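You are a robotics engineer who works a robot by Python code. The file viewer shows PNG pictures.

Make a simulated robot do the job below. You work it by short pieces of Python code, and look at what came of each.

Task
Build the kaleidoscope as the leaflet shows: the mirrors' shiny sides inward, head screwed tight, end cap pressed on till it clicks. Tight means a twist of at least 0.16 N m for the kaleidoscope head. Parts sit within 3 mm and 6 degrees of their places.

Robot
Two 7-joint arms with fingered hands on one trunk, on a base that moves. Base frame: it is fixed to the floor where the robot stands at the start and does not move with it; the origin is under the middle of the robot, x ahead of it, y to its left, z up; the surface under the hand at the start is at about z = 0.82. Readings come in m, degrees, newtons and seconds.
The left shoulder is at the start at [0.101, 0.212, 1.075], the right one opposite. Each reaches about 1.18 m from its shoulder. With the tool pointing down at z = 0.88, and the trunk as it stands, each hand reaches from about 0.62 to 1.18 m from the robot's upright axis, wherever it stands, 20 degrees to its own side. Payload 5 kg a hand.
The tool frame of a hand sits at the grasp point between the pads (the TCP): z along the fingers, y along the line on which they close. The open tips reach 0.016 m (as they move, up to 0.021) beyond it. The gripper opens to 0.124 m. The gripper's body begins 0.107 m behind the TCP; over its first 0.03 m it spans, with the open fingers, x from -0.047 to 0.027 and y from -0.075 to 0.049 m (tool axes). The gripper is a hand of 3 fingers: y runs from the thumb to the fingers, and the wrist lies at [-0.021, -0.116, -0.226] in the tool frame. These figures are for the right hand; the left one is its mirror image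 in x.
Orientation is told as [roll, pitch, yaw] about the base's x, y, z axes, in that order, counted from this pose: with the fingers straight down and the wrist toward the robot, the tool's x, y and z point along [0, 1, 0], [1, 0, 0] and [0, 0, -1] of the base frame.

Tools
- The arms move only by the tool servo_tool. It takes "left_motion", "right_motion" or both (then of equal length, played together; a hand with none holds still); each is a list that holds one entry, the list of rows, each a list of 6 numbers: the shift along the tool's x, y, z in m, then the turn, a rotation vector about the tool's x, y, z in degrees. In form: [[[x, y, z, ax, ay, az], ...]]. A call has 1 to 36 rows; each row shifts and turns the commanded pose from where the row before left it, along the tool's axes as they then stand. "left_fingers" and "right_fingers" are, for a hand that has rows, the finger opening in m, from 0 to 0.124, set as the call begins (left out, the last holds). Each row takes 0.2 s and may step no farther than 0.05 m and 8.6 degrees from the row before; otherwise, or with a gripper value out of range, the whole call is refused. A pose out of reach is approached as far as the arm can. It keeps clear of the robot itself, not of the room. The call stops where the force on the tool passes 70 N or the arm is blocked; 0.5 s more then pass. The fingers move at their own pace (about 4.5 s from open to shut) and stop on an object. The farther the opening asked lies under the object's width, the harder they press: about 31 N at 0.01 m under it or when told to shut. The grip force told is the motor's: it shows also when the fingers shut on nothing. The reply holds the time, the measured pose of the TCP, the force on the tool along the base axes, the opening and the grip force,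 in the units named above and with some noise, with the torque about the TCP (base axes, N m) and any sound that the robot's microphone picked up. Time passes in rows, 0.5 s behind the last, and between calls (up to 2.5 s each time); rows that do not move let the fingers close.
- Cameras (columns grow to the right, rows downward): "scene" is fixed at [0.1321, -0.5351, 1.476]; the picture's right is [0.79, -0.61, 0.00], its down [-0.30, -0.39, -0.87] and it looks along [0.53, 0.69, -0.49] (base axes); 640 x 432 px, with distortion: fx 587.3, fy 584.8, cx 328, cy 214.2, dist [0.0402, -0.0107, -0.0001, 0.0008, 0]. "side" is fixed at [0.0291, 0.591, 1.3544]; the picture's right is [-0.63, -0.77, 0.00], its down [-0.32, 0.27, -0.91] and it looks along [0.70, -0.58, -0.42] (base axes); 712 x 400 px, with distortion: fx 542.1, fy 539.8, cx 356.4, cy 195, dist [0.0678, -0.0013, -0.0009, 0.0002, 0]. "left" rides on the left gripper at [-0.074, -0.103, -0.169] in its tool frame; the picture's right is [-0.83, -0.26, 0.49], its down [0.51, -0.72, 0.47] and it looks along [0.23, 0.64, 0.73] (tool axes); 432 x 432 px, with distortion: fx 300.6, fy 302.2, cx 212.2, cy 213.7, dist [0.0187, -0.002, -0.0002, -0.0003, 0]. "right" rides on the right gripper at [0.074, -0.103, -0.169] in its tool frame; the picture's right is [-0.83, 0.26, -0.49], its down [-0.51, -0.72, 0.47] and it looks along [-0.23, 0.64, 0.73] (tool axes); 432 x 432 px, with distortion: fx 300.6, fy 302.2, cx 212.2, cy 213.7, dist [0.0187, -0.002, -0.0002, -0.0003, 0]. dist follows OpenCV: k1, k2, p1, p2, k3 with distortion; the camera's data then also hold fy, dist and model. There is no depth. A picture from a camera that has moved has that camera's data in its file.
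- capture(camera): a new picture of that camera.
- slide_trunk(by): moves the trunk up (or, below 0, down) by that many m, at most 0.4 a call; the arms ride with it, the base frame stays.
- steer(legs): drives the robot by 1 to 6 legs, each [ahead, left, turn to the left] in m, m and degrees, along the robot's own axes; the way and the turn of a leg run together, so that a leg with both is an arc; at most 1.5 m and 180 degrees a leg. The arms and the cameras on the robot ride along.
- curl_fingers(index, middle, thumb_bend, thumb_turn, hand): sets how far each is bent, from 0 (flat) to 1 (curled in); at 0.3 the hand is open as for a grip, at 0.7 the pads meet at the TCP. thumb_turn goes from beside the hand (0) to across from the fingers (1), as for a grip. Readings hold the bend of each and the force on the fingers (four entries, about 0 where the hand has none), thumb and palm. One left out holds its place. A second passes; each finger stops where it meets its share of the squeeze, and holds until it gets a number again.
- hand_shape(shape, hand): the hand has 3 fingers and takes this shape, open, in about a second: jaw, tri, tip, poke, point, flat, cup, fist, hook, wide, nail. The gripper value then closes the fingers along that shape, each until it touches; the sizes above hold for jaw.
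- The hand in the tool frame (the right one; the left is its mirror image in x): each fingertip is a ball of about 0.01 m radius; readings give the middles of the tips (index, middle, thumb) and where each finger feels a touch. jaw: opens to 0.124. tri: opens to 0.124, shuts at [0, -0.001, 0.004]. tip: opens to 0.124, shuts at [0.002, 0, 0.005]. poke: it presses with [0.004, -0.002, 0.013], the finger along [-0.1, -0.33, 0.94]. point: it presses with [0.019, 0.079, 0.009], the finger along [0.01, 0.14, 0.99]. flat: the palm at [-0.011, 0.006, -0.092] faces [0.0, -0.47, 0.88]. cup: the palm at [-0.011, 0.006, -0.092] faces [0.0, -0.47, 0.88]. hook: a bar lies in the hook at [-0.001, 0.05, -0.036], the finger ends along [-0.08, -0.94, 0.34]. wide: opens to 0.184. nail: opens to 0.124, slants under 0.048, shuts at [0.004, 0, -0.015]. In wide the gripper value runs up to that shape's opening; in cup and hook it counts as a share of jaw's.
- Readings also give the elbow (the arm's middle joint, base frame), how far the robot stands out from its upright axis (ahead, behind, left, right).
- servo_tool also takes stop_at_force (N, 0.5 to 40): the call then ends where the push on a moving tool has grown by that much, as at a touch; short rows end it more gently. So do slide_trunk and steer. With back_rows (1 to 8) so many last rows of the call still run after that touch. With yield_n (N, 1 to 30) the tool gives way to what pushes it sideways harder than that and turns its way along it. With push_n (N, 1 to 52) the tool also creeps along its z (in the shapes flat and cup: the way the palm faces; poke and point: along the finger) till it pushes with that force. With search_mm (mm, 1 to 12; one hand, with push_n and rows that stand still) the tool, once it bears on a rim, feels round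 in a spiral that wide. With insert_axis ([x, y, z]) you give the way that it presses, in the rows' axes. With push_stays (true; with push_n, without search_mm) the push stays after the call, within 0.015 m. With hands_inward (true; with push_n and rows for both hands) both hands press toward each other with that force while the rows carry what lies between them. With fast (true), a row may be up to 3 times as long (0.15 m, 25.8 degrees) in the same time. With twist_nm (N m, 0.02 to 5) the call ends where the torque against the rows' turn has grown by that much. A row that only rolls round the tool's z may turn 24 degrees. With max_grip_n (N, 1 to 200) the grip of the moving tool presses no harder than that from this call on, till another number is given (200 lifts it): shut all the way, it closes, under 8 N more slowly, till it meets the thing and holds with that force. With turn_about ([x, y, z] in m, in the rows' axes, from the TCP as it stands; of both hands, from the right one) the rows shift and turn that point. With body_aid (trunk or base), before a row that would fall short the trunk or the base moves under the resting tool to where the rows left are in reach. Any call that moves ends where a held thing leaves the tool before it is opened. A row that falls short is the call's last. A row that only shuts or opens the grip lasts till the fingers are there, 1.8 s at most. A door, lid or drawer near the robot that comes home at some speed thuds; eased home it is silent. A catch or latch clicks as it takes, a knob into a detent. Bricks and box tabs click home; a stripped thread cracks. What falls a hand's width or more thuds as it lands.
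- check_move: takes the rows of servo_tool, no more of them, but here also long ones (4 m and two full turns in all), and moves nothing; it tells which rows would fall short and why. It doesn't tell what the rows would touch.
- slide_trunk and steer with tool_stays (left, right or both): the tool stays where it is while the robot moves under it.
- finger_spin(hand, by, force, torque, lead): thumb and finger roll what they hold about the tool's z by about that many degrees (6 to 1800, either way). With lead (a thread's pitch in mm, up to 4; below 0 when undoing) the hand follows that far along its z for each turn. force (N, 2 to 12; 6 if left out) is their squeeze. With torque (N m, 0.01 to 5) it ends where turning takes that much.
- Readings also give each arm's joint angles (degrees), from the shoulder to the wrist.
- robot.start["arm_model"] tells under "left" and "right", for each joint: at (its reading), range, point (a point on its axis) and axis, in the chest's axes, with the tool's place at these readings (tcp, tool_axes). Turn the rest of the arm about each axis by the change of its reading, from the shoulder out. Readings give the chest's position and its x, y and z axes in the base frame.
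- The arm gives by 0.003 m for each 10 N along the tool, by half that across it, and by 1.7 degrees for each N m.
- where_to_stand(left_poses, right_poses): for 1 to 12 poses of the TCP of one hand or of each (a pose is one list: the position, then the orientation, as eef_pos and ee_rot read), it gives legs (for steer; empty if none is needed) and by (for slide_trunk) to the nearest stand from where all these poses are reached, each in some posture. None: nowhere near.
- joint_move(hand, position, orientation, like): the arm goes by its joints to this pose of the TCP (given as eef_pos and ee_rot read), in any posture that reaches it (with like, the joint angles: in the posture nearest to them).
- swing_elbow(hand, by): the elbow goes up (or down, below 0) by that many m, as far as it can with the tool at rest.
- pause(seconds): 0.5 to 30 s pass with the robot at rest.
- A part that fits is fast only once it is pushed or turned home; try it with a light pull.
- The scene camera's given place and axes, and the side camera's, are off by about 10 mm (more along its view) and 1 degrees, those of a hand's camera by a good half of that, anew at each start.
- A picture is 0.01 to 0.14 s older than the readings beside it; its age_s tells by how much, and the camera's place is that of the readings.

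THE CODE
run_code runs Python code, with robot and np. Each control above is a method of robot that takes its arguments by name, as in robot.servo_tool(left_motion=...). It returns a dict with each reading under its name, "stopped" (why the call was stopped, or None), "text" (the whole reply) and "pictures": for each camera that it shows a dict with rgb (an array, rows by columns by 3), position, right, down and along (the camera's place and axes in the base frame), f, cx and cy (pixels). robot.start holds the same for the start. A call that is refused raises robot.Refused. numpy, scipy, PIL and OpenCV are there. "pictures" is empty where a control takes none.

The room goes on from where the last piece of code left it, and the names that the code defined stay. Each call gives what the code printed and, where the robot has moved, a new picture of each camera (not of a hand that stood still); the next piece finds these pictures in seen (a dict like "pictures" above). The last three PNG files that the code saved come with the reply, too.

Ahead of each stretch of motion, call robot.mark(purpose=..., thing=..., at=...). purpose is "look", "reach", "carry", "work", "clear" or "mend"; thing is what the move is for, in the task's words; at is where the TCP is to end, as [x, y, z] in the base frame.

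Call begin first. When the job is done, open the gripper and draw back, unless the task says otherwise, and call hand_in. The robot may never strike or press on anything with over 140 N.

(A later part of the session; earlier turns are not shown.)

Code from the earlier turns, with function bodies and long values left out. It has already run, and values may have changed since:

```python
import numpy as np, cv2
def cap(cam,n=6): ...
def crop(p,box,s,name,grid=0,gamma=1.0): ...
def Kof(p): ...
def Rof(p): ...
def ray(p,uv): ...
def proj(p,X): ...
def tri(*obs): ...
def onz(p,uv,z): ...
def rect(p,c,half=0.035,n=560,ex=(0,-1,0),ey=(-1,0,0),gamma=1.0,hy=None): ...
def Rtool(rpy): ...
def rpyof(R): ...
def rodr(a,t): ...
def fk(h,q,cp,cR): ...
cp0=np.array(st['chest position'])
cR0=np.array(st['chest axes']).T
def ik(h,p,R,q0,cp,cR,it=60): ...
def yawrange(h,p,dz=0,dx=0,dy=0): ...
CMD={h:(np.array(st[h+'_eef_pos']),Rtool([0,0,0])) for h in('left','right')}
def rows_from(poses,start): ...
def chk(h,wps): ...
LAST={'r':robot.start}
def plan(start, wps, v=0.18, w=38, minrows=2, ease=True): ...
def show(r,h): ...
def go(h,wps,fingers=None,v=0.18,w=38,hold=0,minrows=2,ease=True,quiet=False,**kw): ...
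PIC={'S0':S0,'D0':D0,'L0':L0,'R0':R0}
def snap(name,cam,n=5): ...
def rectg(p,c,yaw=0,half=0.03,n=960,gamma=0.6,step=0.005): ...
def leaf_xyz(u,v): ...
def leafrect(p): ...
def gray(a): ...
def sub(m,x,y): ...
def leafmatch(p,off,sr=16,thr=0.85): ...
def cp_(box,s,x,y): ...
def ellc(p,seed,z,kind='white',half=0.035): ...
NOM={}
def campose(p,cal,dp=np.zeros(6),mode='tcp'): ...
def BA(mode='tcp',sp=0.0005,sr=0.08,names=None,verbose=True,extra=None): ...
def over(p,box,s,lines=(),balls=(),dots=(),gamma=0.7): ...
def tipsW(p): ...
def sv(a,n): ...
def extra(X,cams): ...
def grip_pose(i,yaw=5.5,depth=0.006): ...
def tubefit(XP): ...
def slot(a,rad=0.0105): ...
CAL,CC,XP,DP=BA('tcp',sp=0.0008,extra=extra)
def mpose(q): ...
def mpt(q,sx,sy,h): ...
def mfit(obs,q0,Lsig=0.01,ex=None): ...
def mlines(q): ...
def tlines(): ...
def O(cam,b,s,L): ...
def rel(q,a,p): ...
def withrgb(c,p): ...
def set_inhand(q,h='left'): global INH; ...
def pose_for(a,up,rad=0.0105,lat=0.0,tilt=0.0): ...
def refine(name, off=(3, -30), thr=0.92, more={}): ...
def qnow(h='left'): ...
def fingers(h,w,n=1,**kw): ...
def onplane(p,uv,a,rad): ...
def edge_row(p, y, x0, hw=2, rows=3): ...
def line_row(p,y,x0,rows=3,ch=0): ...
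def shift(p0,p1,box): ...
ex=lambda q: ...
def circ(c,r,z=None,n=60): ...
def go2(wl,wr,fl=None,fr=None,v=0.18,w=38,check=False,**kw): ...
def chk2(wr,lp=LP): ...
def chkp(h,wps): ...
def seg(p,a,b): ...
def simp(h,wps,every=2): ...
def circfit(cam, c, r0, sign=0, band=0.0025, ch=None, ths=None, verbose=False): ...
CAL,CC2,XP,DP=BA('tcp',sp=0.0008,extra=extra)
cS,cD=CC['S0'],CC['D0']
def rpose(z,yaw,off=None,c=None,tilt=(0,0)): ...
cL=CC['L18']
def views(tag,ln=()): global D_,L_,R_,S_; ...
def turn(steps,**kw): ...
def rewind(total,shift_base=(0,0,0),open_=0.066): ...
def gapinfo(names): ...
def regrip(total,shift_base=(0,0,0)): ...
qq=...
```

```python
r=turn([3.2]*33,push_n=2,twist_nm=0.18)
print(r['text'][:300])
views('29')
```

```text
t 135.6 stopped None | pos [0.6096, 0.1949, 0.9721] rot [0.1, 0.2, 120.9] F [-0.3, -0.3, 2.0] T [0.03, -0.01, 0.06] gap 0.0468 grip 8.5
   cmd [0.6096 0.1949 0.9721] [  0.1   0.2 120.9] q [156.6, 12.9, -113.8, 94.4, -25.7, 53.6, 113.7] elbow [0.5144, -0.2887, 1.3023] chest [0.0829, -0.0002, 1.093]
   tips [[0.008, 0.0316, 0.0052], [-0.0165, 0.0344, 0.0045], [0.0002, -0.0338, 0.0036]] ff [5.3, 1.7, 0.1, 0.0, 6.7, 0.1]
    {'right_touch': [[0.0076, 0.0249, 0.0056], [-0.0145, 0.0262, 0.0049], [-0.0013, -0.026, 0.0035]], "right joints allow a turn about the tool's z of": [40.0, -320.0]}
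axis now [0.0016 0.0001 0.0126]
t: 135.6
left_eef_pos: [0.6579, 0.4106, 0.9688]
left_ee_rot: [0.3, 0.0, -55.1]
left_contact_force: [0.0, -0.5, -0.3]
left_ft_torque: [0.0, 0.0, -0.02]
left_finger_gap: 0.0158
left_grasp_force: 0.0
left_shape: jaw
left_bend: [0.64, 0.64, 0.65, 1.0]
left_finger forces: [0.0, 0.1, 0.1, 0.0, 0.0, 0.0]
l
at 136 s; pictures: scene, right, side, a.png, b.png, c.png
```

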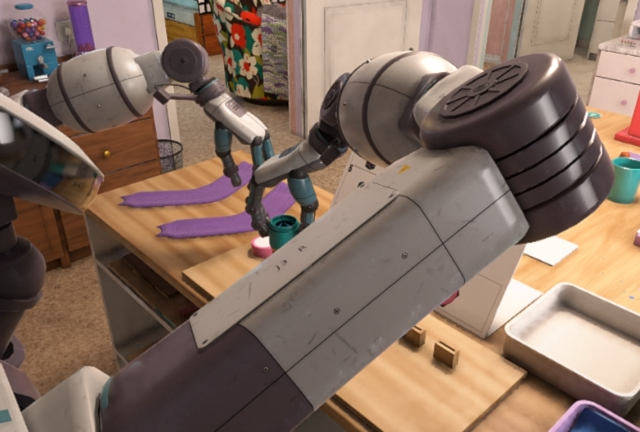

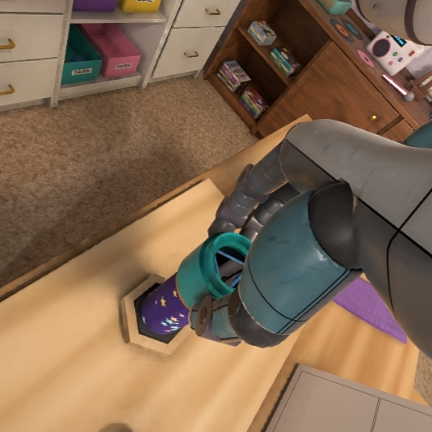

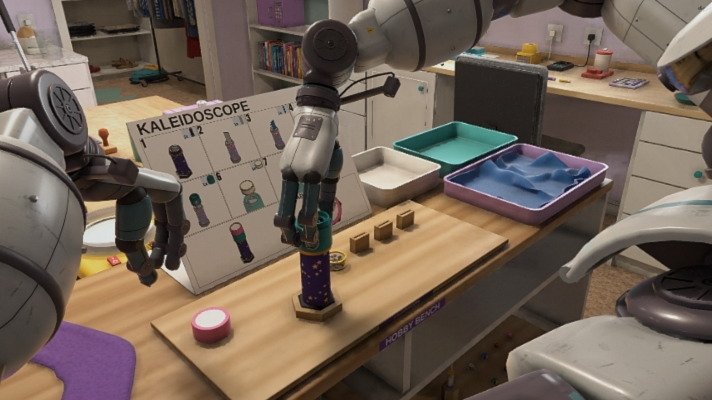

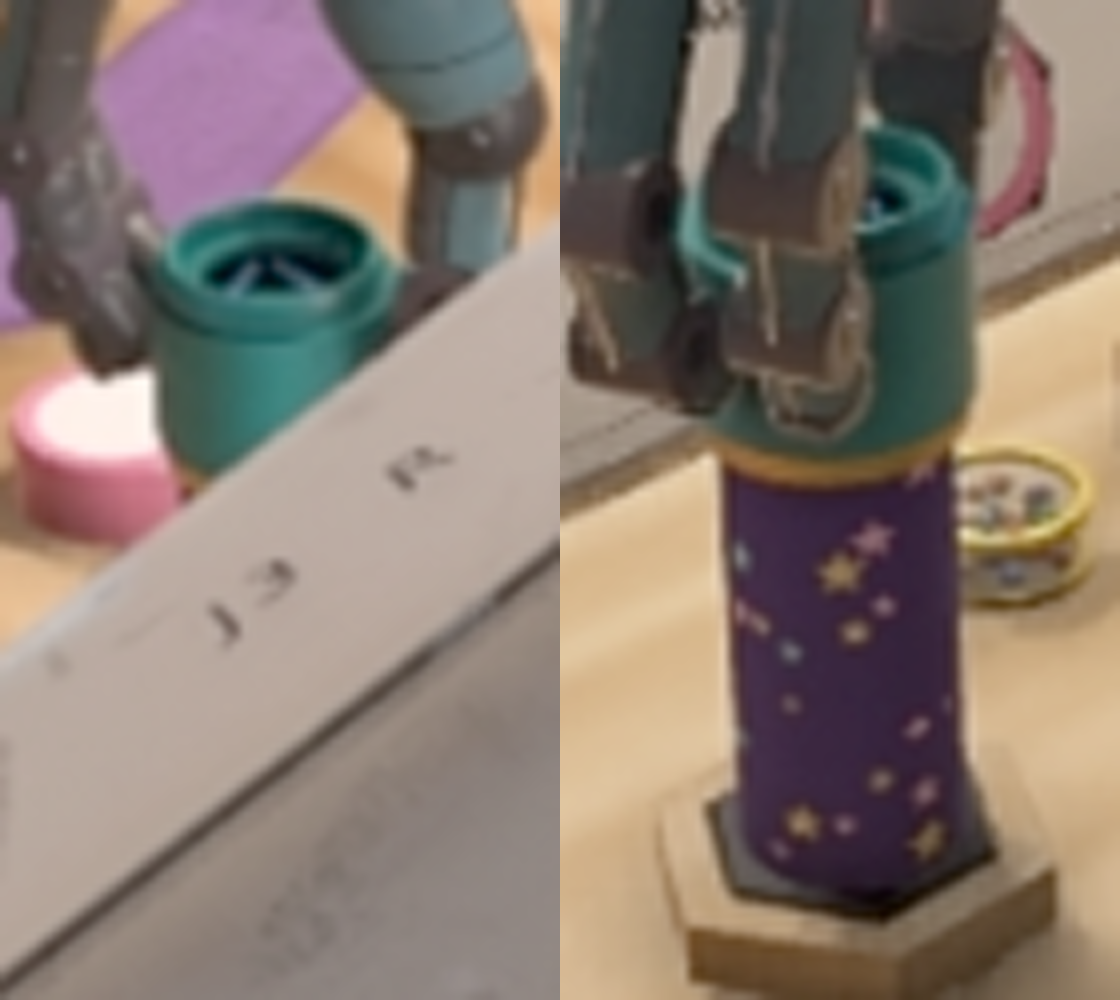

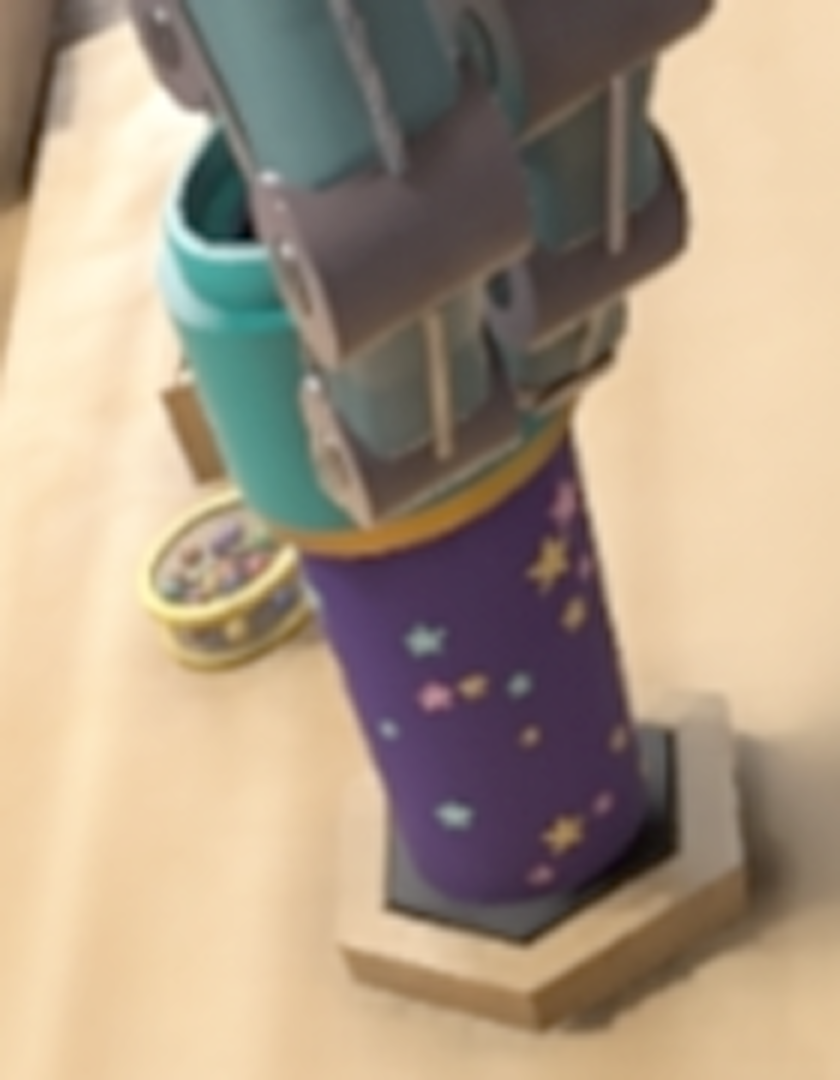

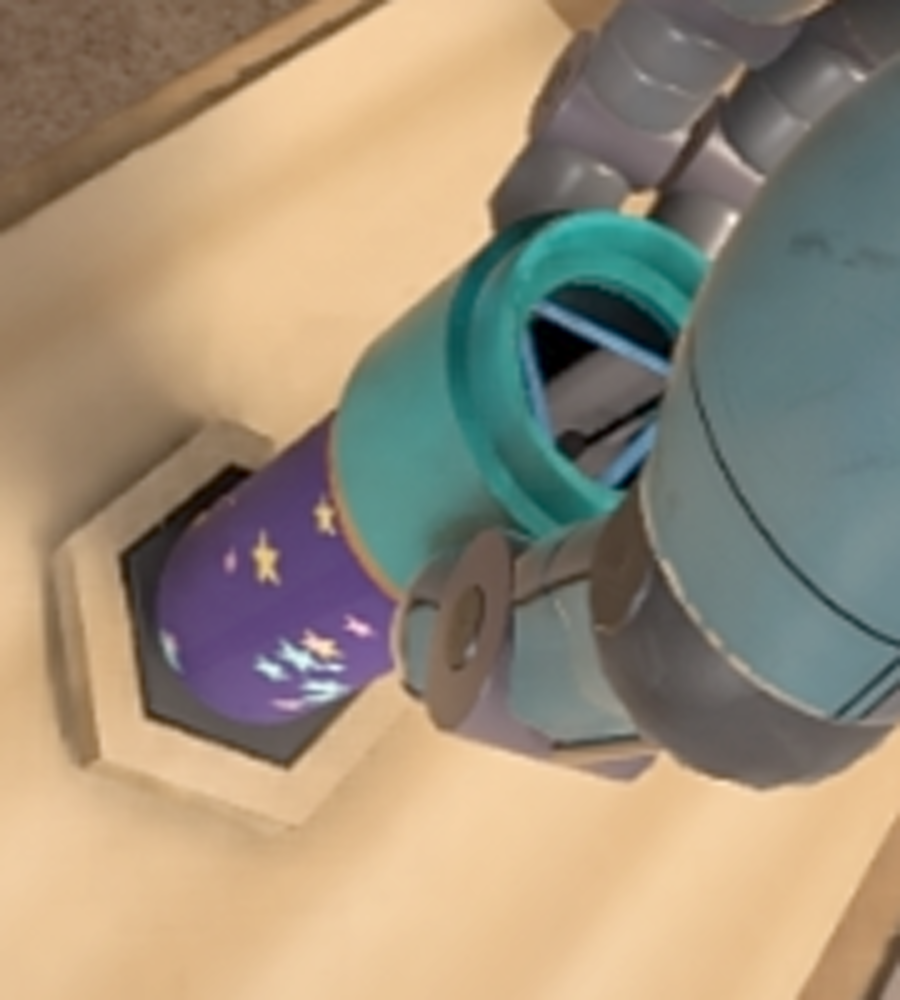

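```python
r=regrip(285,(-0.0003,0.0002,0.0005))
r=turn([3]+[5.5]*14+[3.4]*21,push_n=2,twist_nm=0.18)
views('30')
```

```text
t 136.9 stopped None | pos [0.6095, 0.1948, 0.972] rot [0.1, 0.2, 120.9] F [-0.6, 0.4, 0.4] T [0.02, -0.01, 0.03] gap 0.0624 grip 0.1
   cmd [0.6096 0.1949 0.9721] [  0.1   0.2 120.9] q [156.7, 13.0, -113.8, 94.5, -25.8, 53.6, 113.7] elbow [0.5144, -0.2887, 1.3023] chest [0.0832, -0.0002, 1.093]
   tips [[0.0092, 0.0406, 0.0056], [-0.016, 0.0422, 0.0056], [0.0, -0.0439, 0.0039]] ff [0.1, 0.0, 0.0, 0.1, 0.1, 0.0]
    {'left_mean force': [0.02, 0.06, 0.09], 'right_mean force': [-0.17, 0.18, 0.96], "right joints allow a turn about the tool's z of": [40.0, -320.0]}
t 144.5 stopped None | pos [0.6098, 0.2024, 0.9717] rot [0.0, -0.2, 45.9] F [-0.2, -0.3, 0.7] T [0.02, 0.0, 0.01] gap 0.0623 grip 0.1
   cmd [0.6098 0.2024 0.9717] [-0.  -0.2 45.9] q [143.9, 19.8, -92.7, 115.0, -104.3, 63.0, -123.2] elbow [0.5396, -0.3389, 1.2184] chest [0.0839, -0.0005, 1.0927]
   tips [[0.0092, 0.0406, 0.0056], [-0.016, 0.0422, 0.0056], [0.0, -0.0439, 0.0039]] ff [0.0, 0.1, 0.0, 0.1, 0.0, 0.0]
    {"right joints allow a turn about the tool's z of": [320.0, -30.0]}
axis now [0.0008 0.0021 0.0122]
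t 145.7 stopped None | pos [0.6095, 0.1997, 0.9725] rot [-0.1, -0.2, 45.8] F [-0.3, -0.3, -0.4] T [-0.02, -0.01, 0.01] gap 0.0476 grip 7.9
   cmd [0.6098 0.2024 0.9717] [-0.  -0.2 45.9] q [143.8, 19.8, -92.7, 115.0, -104.3, 63.0, -123.0] elbow [0.5422, -0.3388, 1.2183] chest [0.0836, -0.0005, 1.0927]
   tips [[0.009, 0.0328, 0.0053], [-0.0156, 0.0337, 0.0052], [0.0002, -0.0339, 0.003]] ff [4.0, 2.0, 0.0, 0.1, 6.3, 0.0]
    {'left_mean force': [0.03, -0.13, 0.12], 'right_mean force': [-0.01, -0.08, 0.35], 'right_touch': [[0.0059, 0.0244, 0.0052], [-0.0111, 0.0262, 0.0038], [-0.0005, -0.0254, 0.0034]], "right joints allow a turn about the tool's z of": [320.0, -30.0]}
t 152.2 stopped stopped in row 28 (right hand): the torque grew by the amount asked; the commanded pose is now the measured one | pos [0.6174, 0.1979, 0.9712] rot [0.0, -0.3, -74.1] F [-0.6, 0.3, 0.6] T [-0.04, -0.02, 0.17] gap 0.0468 grip 7.9
   cmd [0.6174 0.1979 0.9712] [  0.   -0.3 -74.1] q [149.1, -5.2, -98.7, 89.7, -77.0, 116.1, -16.2] elbow [0.5383, -0.1338, 1.257] chest [0.0835, -0.0005, 1.0927]
   tips [[0.008, 0.0316, 0.0053], [-0.0161, 0.0327, 0.0043], [-0.001, -0.0351, 0.0027]] ff [5.1, 2.2, 0.1, 0.1, 7.4, 0.0]
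    {'right_touch': [[0.0059, 0.0233, 0.0053], [-0.0136, 0.025, 0.0054], [-0.0006, -0.0268, 0.003]], "right joints allow a turn about the tool's z of": [200.0, -150.0], 'stopped in row 28 (right hand)': 'the torque grew by the amount asked; the commanded pose is now the measured one'}
axis now [0.0008 0.     0.0117]
at 152 s; pictures: scene, right, side, a.png, b.png, c.png
```

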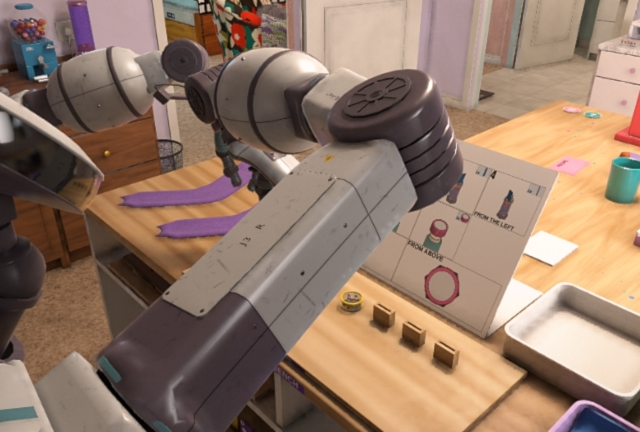

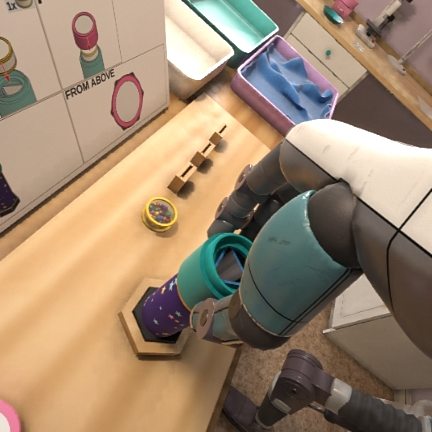

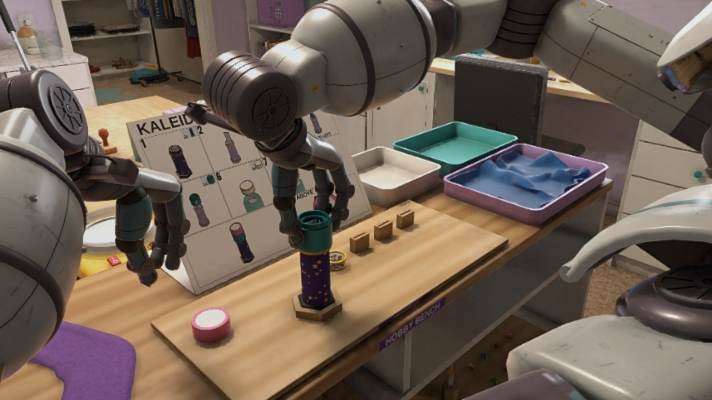

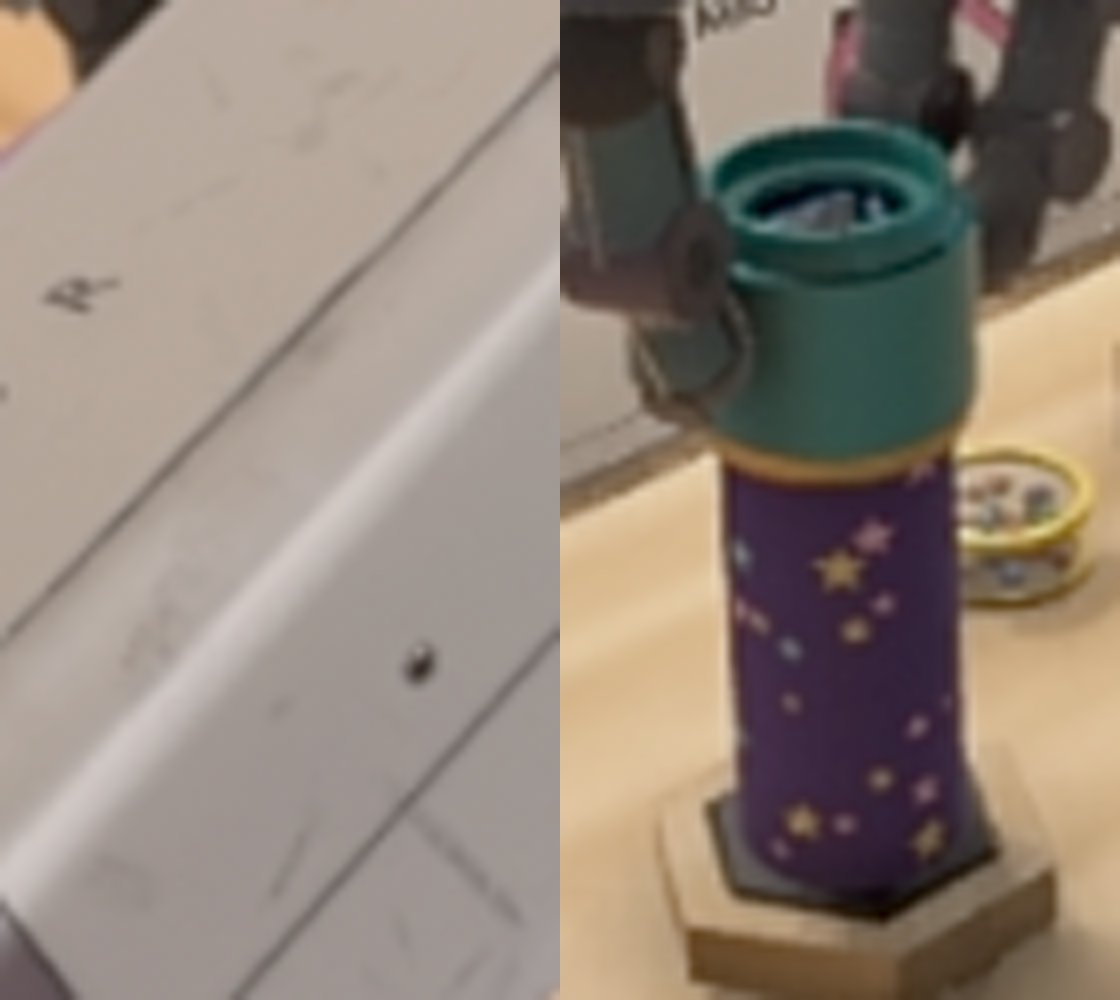

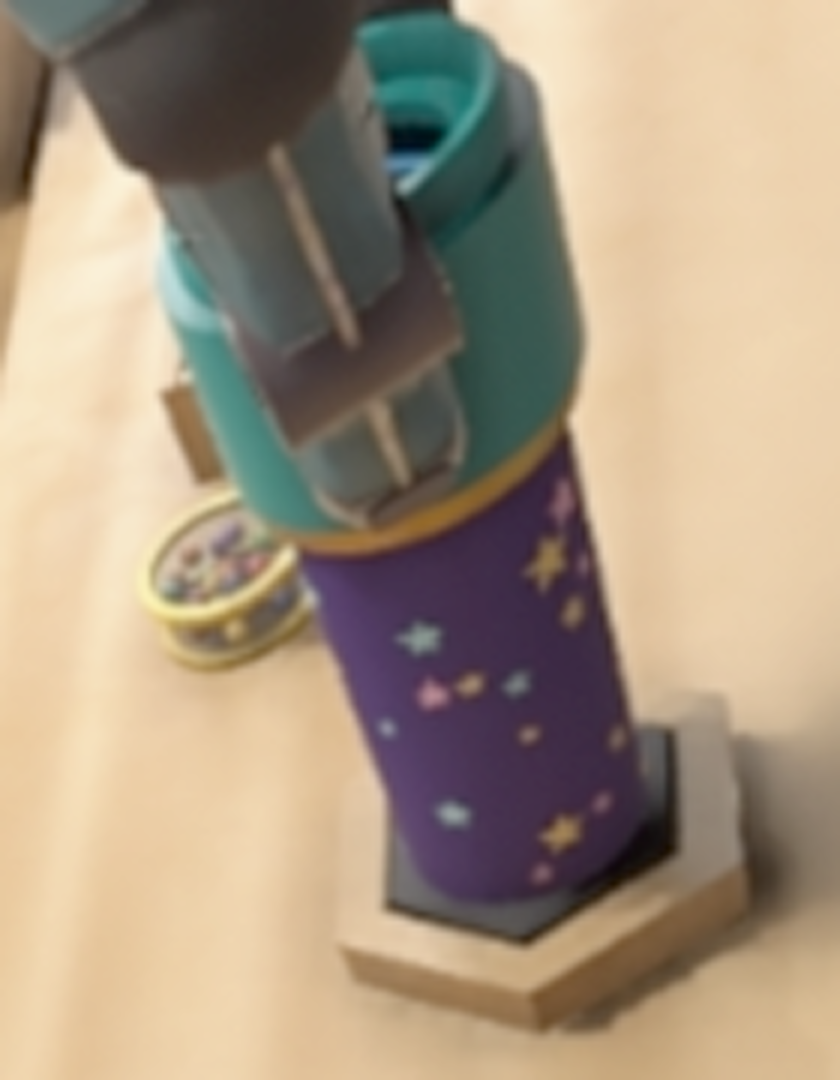

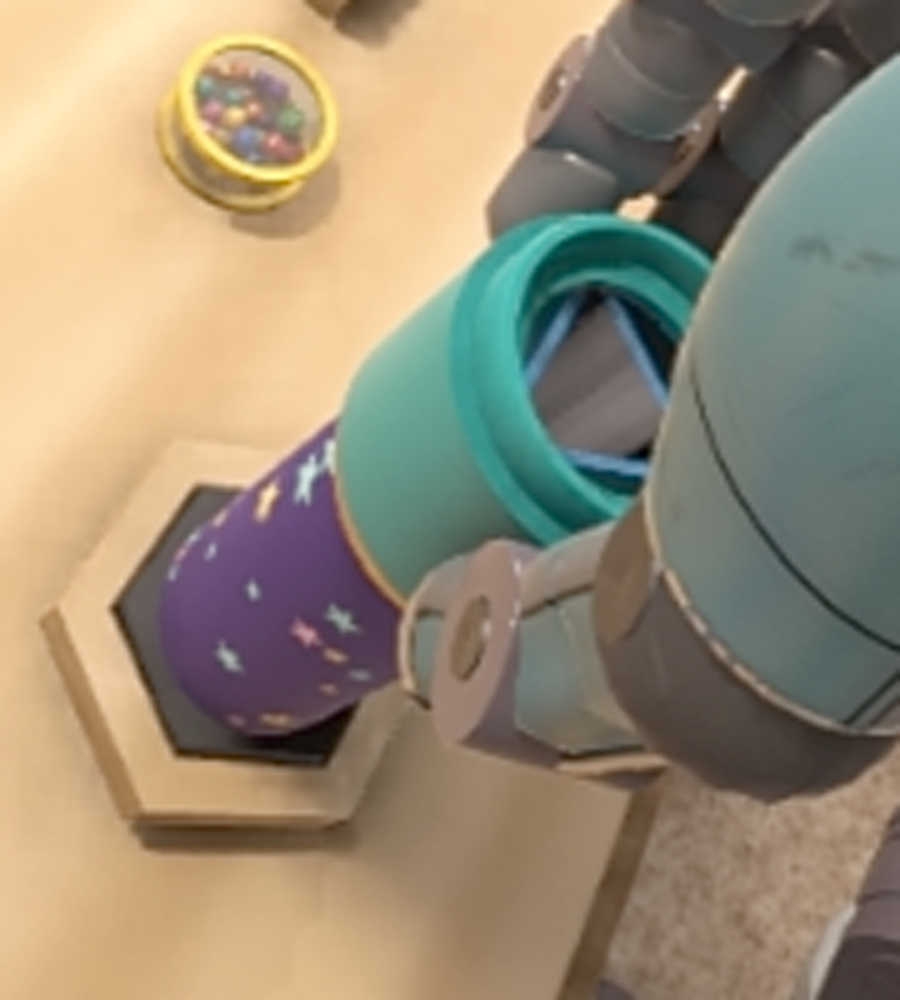

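```python
r=turn([0]+[1.2]*14,push_n=2,twist_nm=0.08,max_grip_n=11,right_fingers=0.04)
r2=robot.pause(seconds=0.5);show(r2,'right')
views('31')
```

```text
t 154.7 stopped stopped in row 5 (right hand): the torque grew by the amount asked; the commanded pose is now the measured one | pos [0.6172, 0.1979, 0.9713] rot [0.1, -0.4, -77.1] F [-1.5, 0.5, 0.8] T [-0.01, -0.03, 0.2] gap 0.0458 grip 11.2
   cmd [0.6172 0.1979 0.9713] [  0.1  -0.4 -77.1] q [149.4, -5.6, -99.3, 88.7, -75.2, 116.2, -13.8] elbow [0.5383, -0.1318, 1.2595] chest [0.0836, -0.0004, 1.0927]
   tips [[0.008, 0.0316, 0.0053], [-0.0161, 0.0327, 0.0043], [0.0006, -0.0351, 0.003]] ff [6.9, 3.0, 0.1, 0.0, 9.7, 0.0]
    {'right_touch': [[0.005, 0.0248, 0.0045], [-0.0131, 0.0257, 0.0047], [-0.0001, -0.025, 0.0031]], "right joints allow a turn about the tool's z of": [200.0, -150.0], 'stopped in row 5 (right hand)': 'the torque grew by the amount asked; the commanded pose is now the measured one'}
axis now [0.0005 0.0003 0.0118]
t 155.2 stopped None | pos [0.6172, 0.1979, 0.9713] rot [0.1, -0.4, -77.1] F [-1.0, -0.9, 0.3] T [0.0, -0.01, 0.19] gap 0.0458 grip 11.3
   cmd [0.6172 0.1979 0.9713] [  0.1  -0.4 -77.1] q [149.4, -5.6, -99.3, 88.7, -75.2, 116.2, -13.8] elbow [0.5383, -0.1318, 1.2595] chest [0.0835, -0.0004, 1.0927]
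   tips [[0.008, 0.0316, 0.0053], [-0.0161, 0.0327, 0.0043], [0.0006, -0.0351, 0.003]] ff [7.0, 3.0, 0.0, 0.0, 9.8, 0.0]
    {'left_mean force': [0.23, 0.11, 0.2], 'right_mean force': [-0.7, 0.29, 0.46], 'right_touch': [[0.0041, 0.0253, 0.0053], [-0.0139, 0.0252, 0.0055], [-0.0001, -0.0256, 0.0022]]}
at 155 s; pictures: scene, right, side, a.png, b.png, c.png
```

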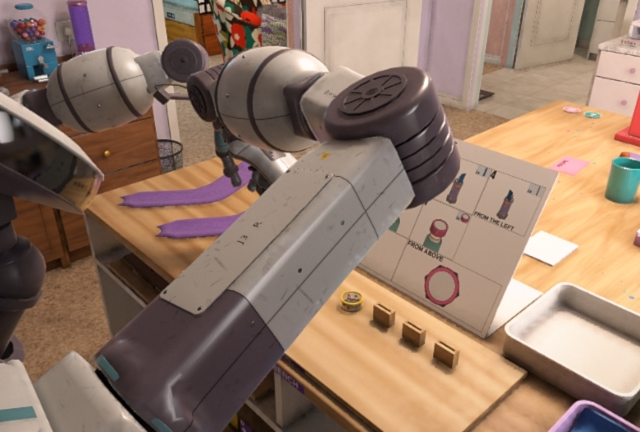

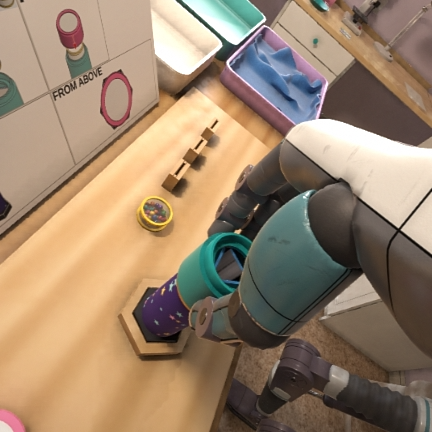

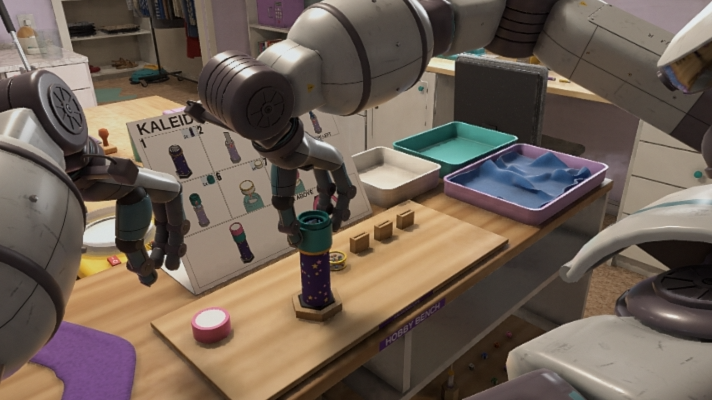

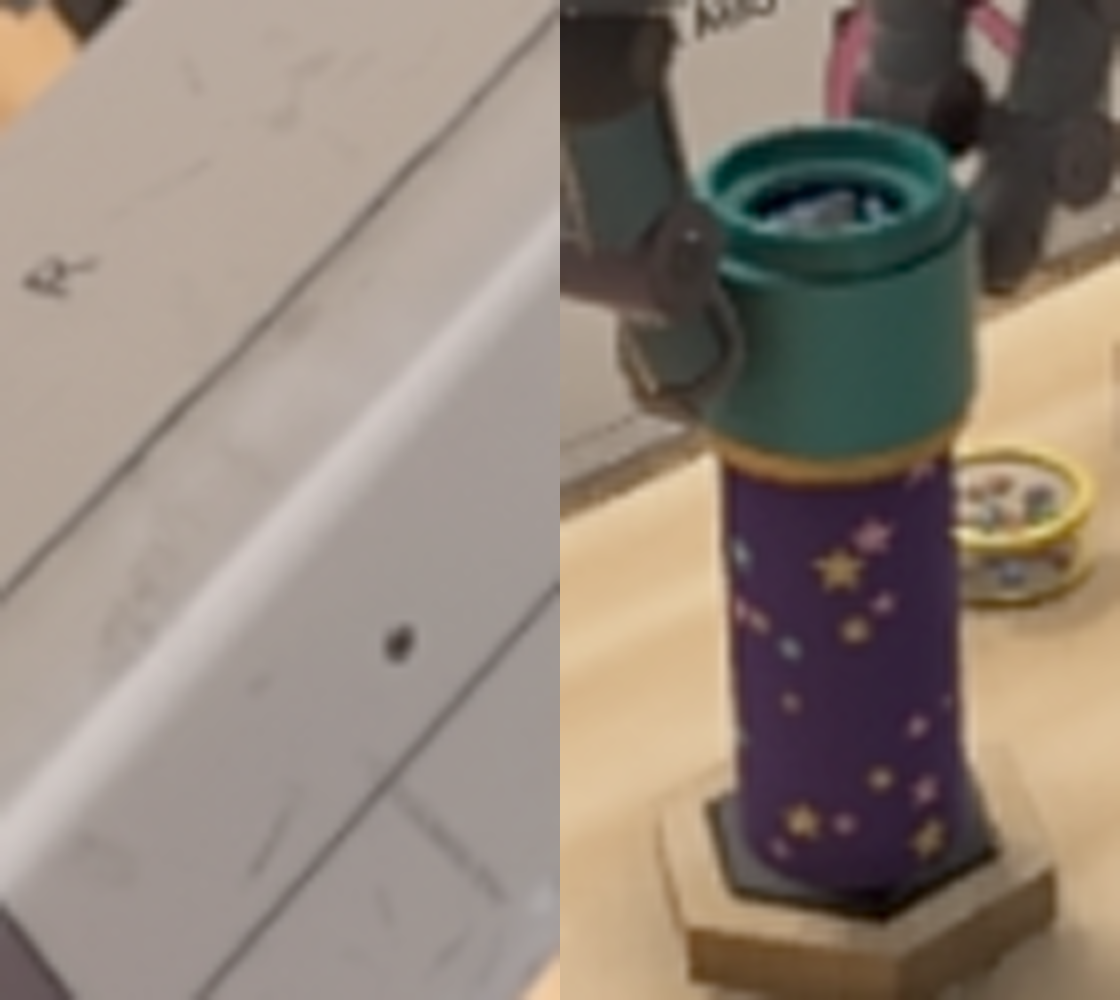

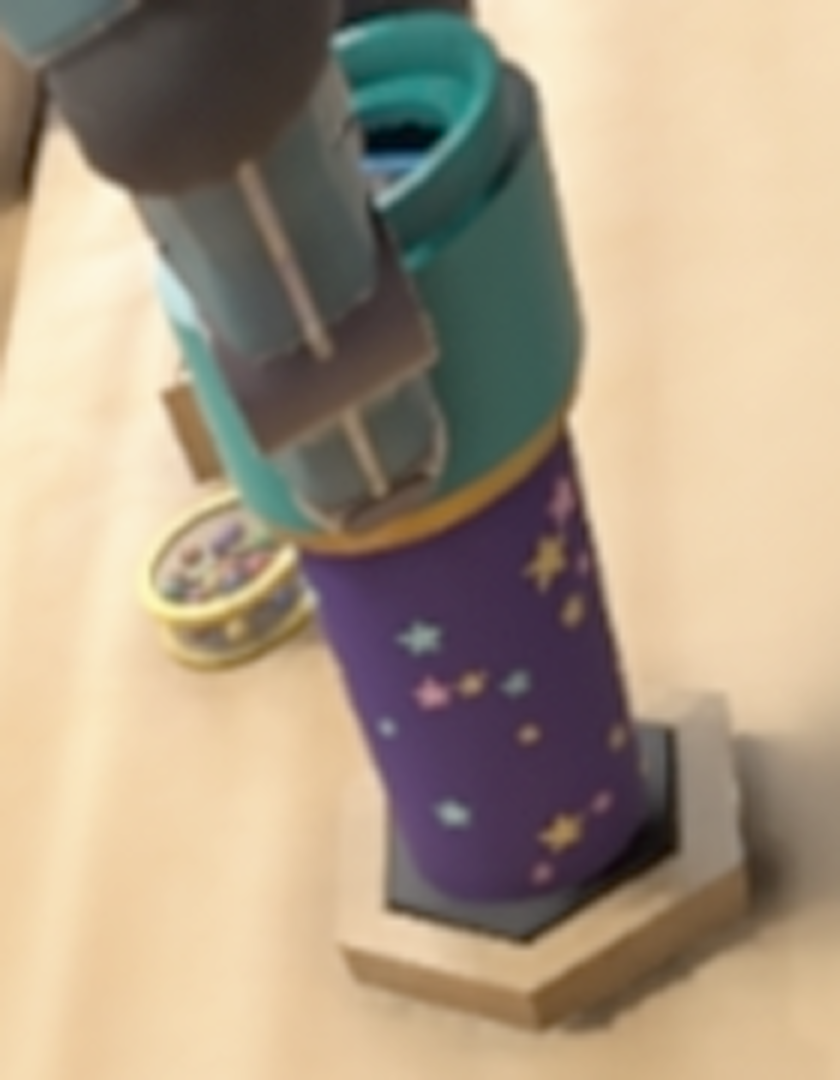

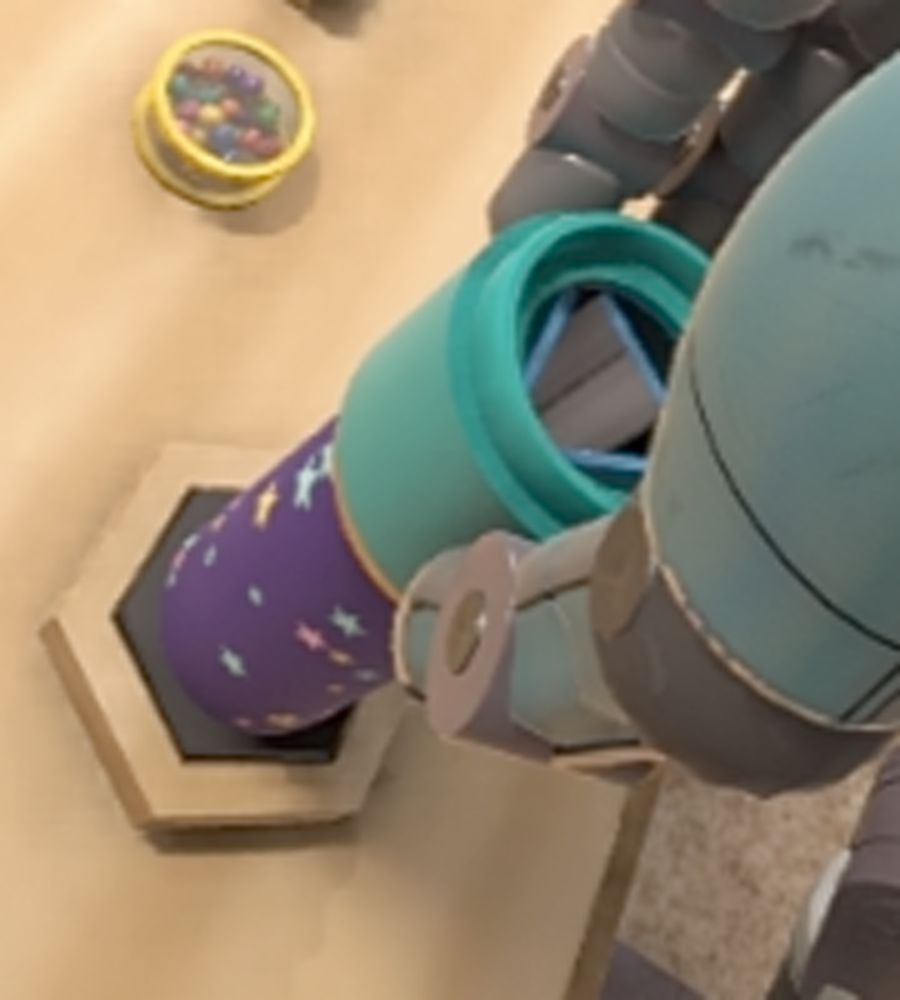

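```python
r=turn([0.9]*4,twist_nm=0.1)
print([l for l in r['text'].split('\n') if 'sound' in l or 'heard' in l or 'crack' in l])
# measure the cell and cap while standing
R32=snap('R32','right')
C=XP['cell']
for n in('L2','L3','L4','L15','R22','R26','R28','R30'):
    c=dict(CC.get(n) or campose(PIC[n],CAL));c['f32']=PIC[n]['f32']
    print(n,end=' ');circfit(c,np.array([C[0],C[1],0.851]),0.0165,-1,ch=[0,-1,1],band=0.003,verbose=True)
ln=[circ(C,0.0195,0.851),circ(C,0.0195,0.833)]
sv(np.hstack([over(CC['S0'],(330,280,372,322),14,ln),over(CC['L18'],(266,76,308,118),14,ln)]),'a.png')
K=XP['cap'];ln=[circ(K,0.0267,0.857),circ(K,0.0267,0.833)]
sv(np.hstack([over(CC['D0'],(185,298,235,348),12,ln),over(CC['L18'],(240,220,315,295),8,ln)]),'b.png')
```

```text
t 156.2 stopped None | pos [0.6173, 0.1978, 0.9711] rot [0.2, -0.4, -80.3] F [-0.3, 0.9, 0.8] T [0.03, 0.01, 0.26] gap 0.0463 grip 11.2
   cmd [0.6173 0.1978 0.9711] [  0.2  -0.4 -80.3] q [150.7, -6.2, -101.1, 87.6, -72.3, 115.1, -11.8] elbow [0.5328, -0.1228, 1.2702] chest [0.0834, -0.0003, 1.0931]
   tips [[0.0084, 0.0309, 0.0036], [-0.0161, 0.0327, 0.0043], [-0.0007, -0.0345, 0.0028]] ff [7.2, 3.1, 0.0, 0.0, 10.8, 0.0]
    {'right_touch': [[0.006, 0.0245, 0.0042], [-0.0128, 0.025, 0.0048], [-0.0011, -0.0258, 0.0024]], "right joints allow a turn about the tool's z of": [190.0, -160.0]}
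axis now [0.0006 0.0004 0.0116]
[]
L2 60 inl 37 [0.6892 0.104  0.017 ]
L3 60 inl 53 [0.6893 0.1042 0.0169]
L4 60 inl 51 [0.6889 0.1045 0.017 ]
L15 60 inl 28 [0.6889 0.1042 0.0161]
R22 60 inl 49 [0.689  0.1029 0.0168]
R26 60 inl 56 [0.689  0.1037 0.0172]
R28 60 inl 54 [0.6887 0.1037 0.017 ]
R30 60 inl 45 [0.6894 0.104  0.0168]
at 156 s; pictures: scene, right, side, a.png, b.png
```

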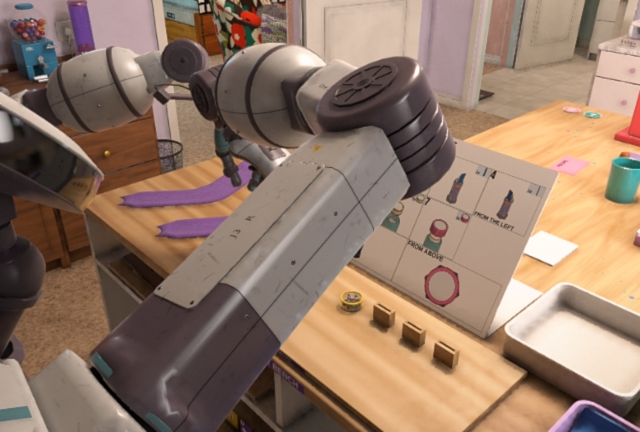

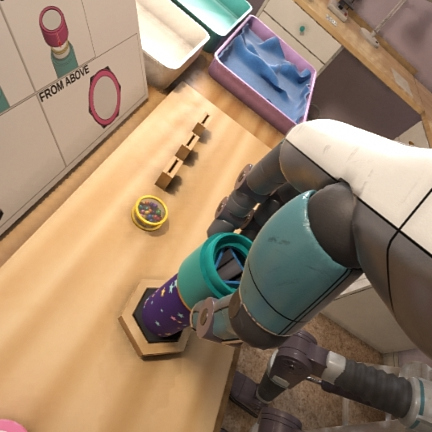

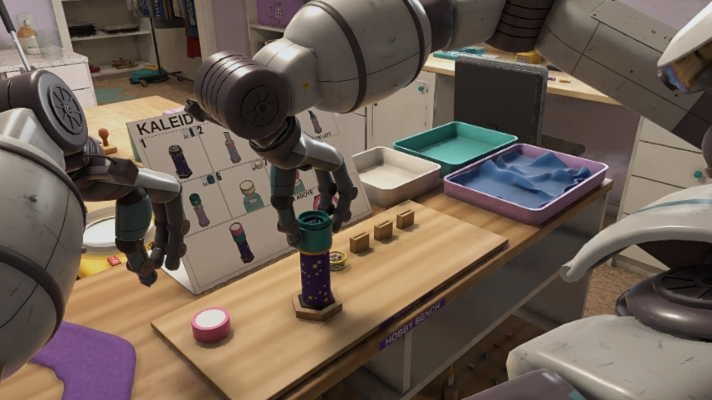

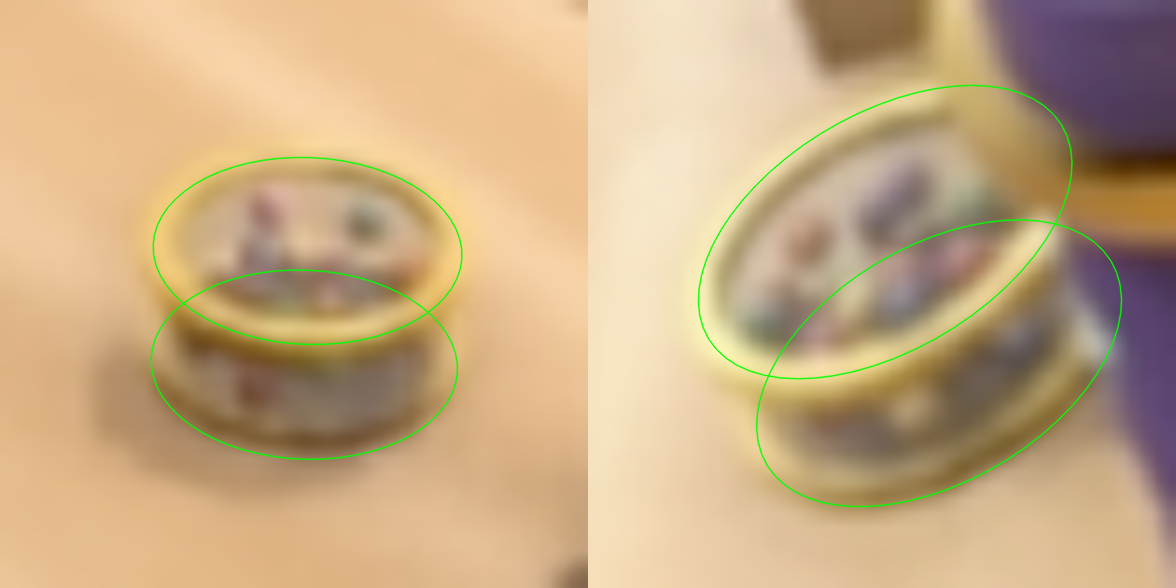

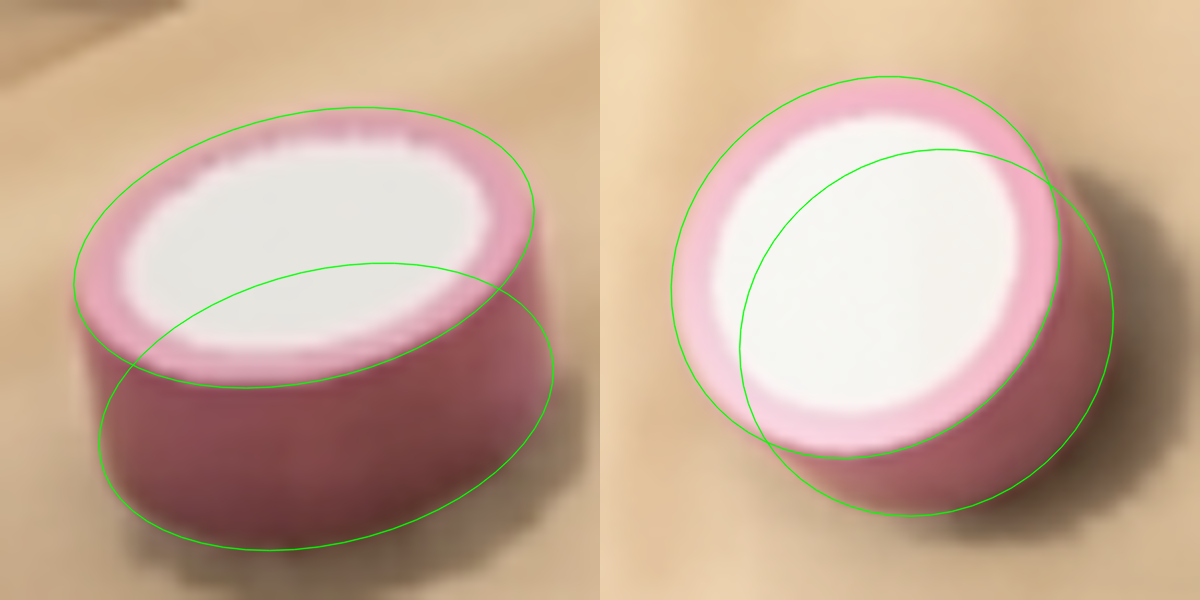

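```python
p=CMD['right'][0]
robot.mark(purpose='clear',thing='kaleidoscope head',at=[float(p[0]),float(p[1]),1.015])
r=fingers('right',0.064)
CMD['right']=(np.array(r['right_eef_pos']),Rtool(r['right_ee_rot']));p=CMD['right'][0]
CY=20;C=np.array([0.689,0.104,0.851])
gc=C-Rtool([0,0,CY])@np.array([-0.004,0,0]);print(gc)
WP=[(p+[0,0,0.042],[0,0,-76]),([0.668,0.13,0.995],[0,0,-20]),(gc+[0,0,0.03],[0,0,CY])]
chkp('right',WP)
robot.mark(purpose='reach',thing='bead cell',at=list(map(float,gc)))
r=go('right',WP,v=0.12,w=38)
R33=snap('R33','right');S33=snap('S33','scene');D33=snap('D33','side');L33=snap('L33','left')
c=campose(R33,CAL);X,rad=circfit(c,C,0.0168,-1,ch=[0,-1,1],band=0.003,verbose=True);print('cell in tool',Rtool(R33['rot']).T@(X-R33['tcp']))
sv(over(c,(110,190,290,370),6,[circ(C,0.02)]),'c.png')
sv(np.hstack([over(withrgb(cS,S33),(250,190,320,315),8),over(withrgb(cD,D33),(280,195,350,320),8)]),'a.png')
sv(over(withrgb(cL,L33),(250,0,390,180),6),'b.png')
```

```text
t 157.5 stopped None | pos [0.6176, 0.1974, 0.9713] rot [0.2, -0.4, -81.0] F [0.5, -0.2, -0.4] T [0.03, 0.0, 0.01] gap 0.0621 grip 0.0
   cmd [0.6173 0.1978 0.9711] [  0.2  -0.4 -80.3] q [150.7, -6.2, -101.1, 87.3, -71.9, 115.2, -11.4] elbow [0.5328, -0.1228, 1.2702] chest [0.0836, -0.0004, 1.0931]
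   tips [[0.0087, 0.0407, 0.0061], [-0.0163, 0.0412, 0.0047], [-0.0009, -0.0424, 0.0026]] ff [0.0, 0.1, 0.1, 0.0, 0.1, 0.1]
    {'left_mean force': [0.11, -0.17, 0.24], 'right_mean force': [-0.38, 0.29, 0.01], "right joints allow a turn about the tool's z of": [190.0, -160.0]}
[0.6876 0.1078 0.851 ]
['every row is in reach'] [-79, -75, -70, -63, -56, -48, -40, -32, -25, -17, -10, -3, 4, 11, 17, 20, 20]
t 161.4 stopped None | pos [0.6851, 0.1057, 0.8823] rot [0.1, -0.1, 21.0] F [0.5, -8.1, 1.9] T [0.16, 0.1, 0.33] gap 0.0635 grip 0.1
   cmd [0.6876 0.1078 0.881 ] [ 0.  0. 20.] q [140.8, 25.9, -102.4, 115.9, -117.5, 67.3, -102.2] elbow [0.5334, -0.3868, 1.184] chest [0.0849, -0.0013, 1.0925]
   tips [[0.0087, 0.0407, 0.0061], [-0.0161, 0.0423, 0.005], [0.0053, -0.0424, 0.0041]] ff [0.0, 0.0, 0.1, 0.0, 7.1, 0.1]
    {'right_touch': [None, None, [0.0159, -0.0477, -0.0238]], "right joints allow a turn about the tool's z of": [310.0, -50.0]}
52 inl 10 [0.6882 0.1052 0.0167]
cell in tool [-0.0017  0.0027  0.0313]
at 161 s; pictures: scene, right, side, c.png, a.png, b.png
```

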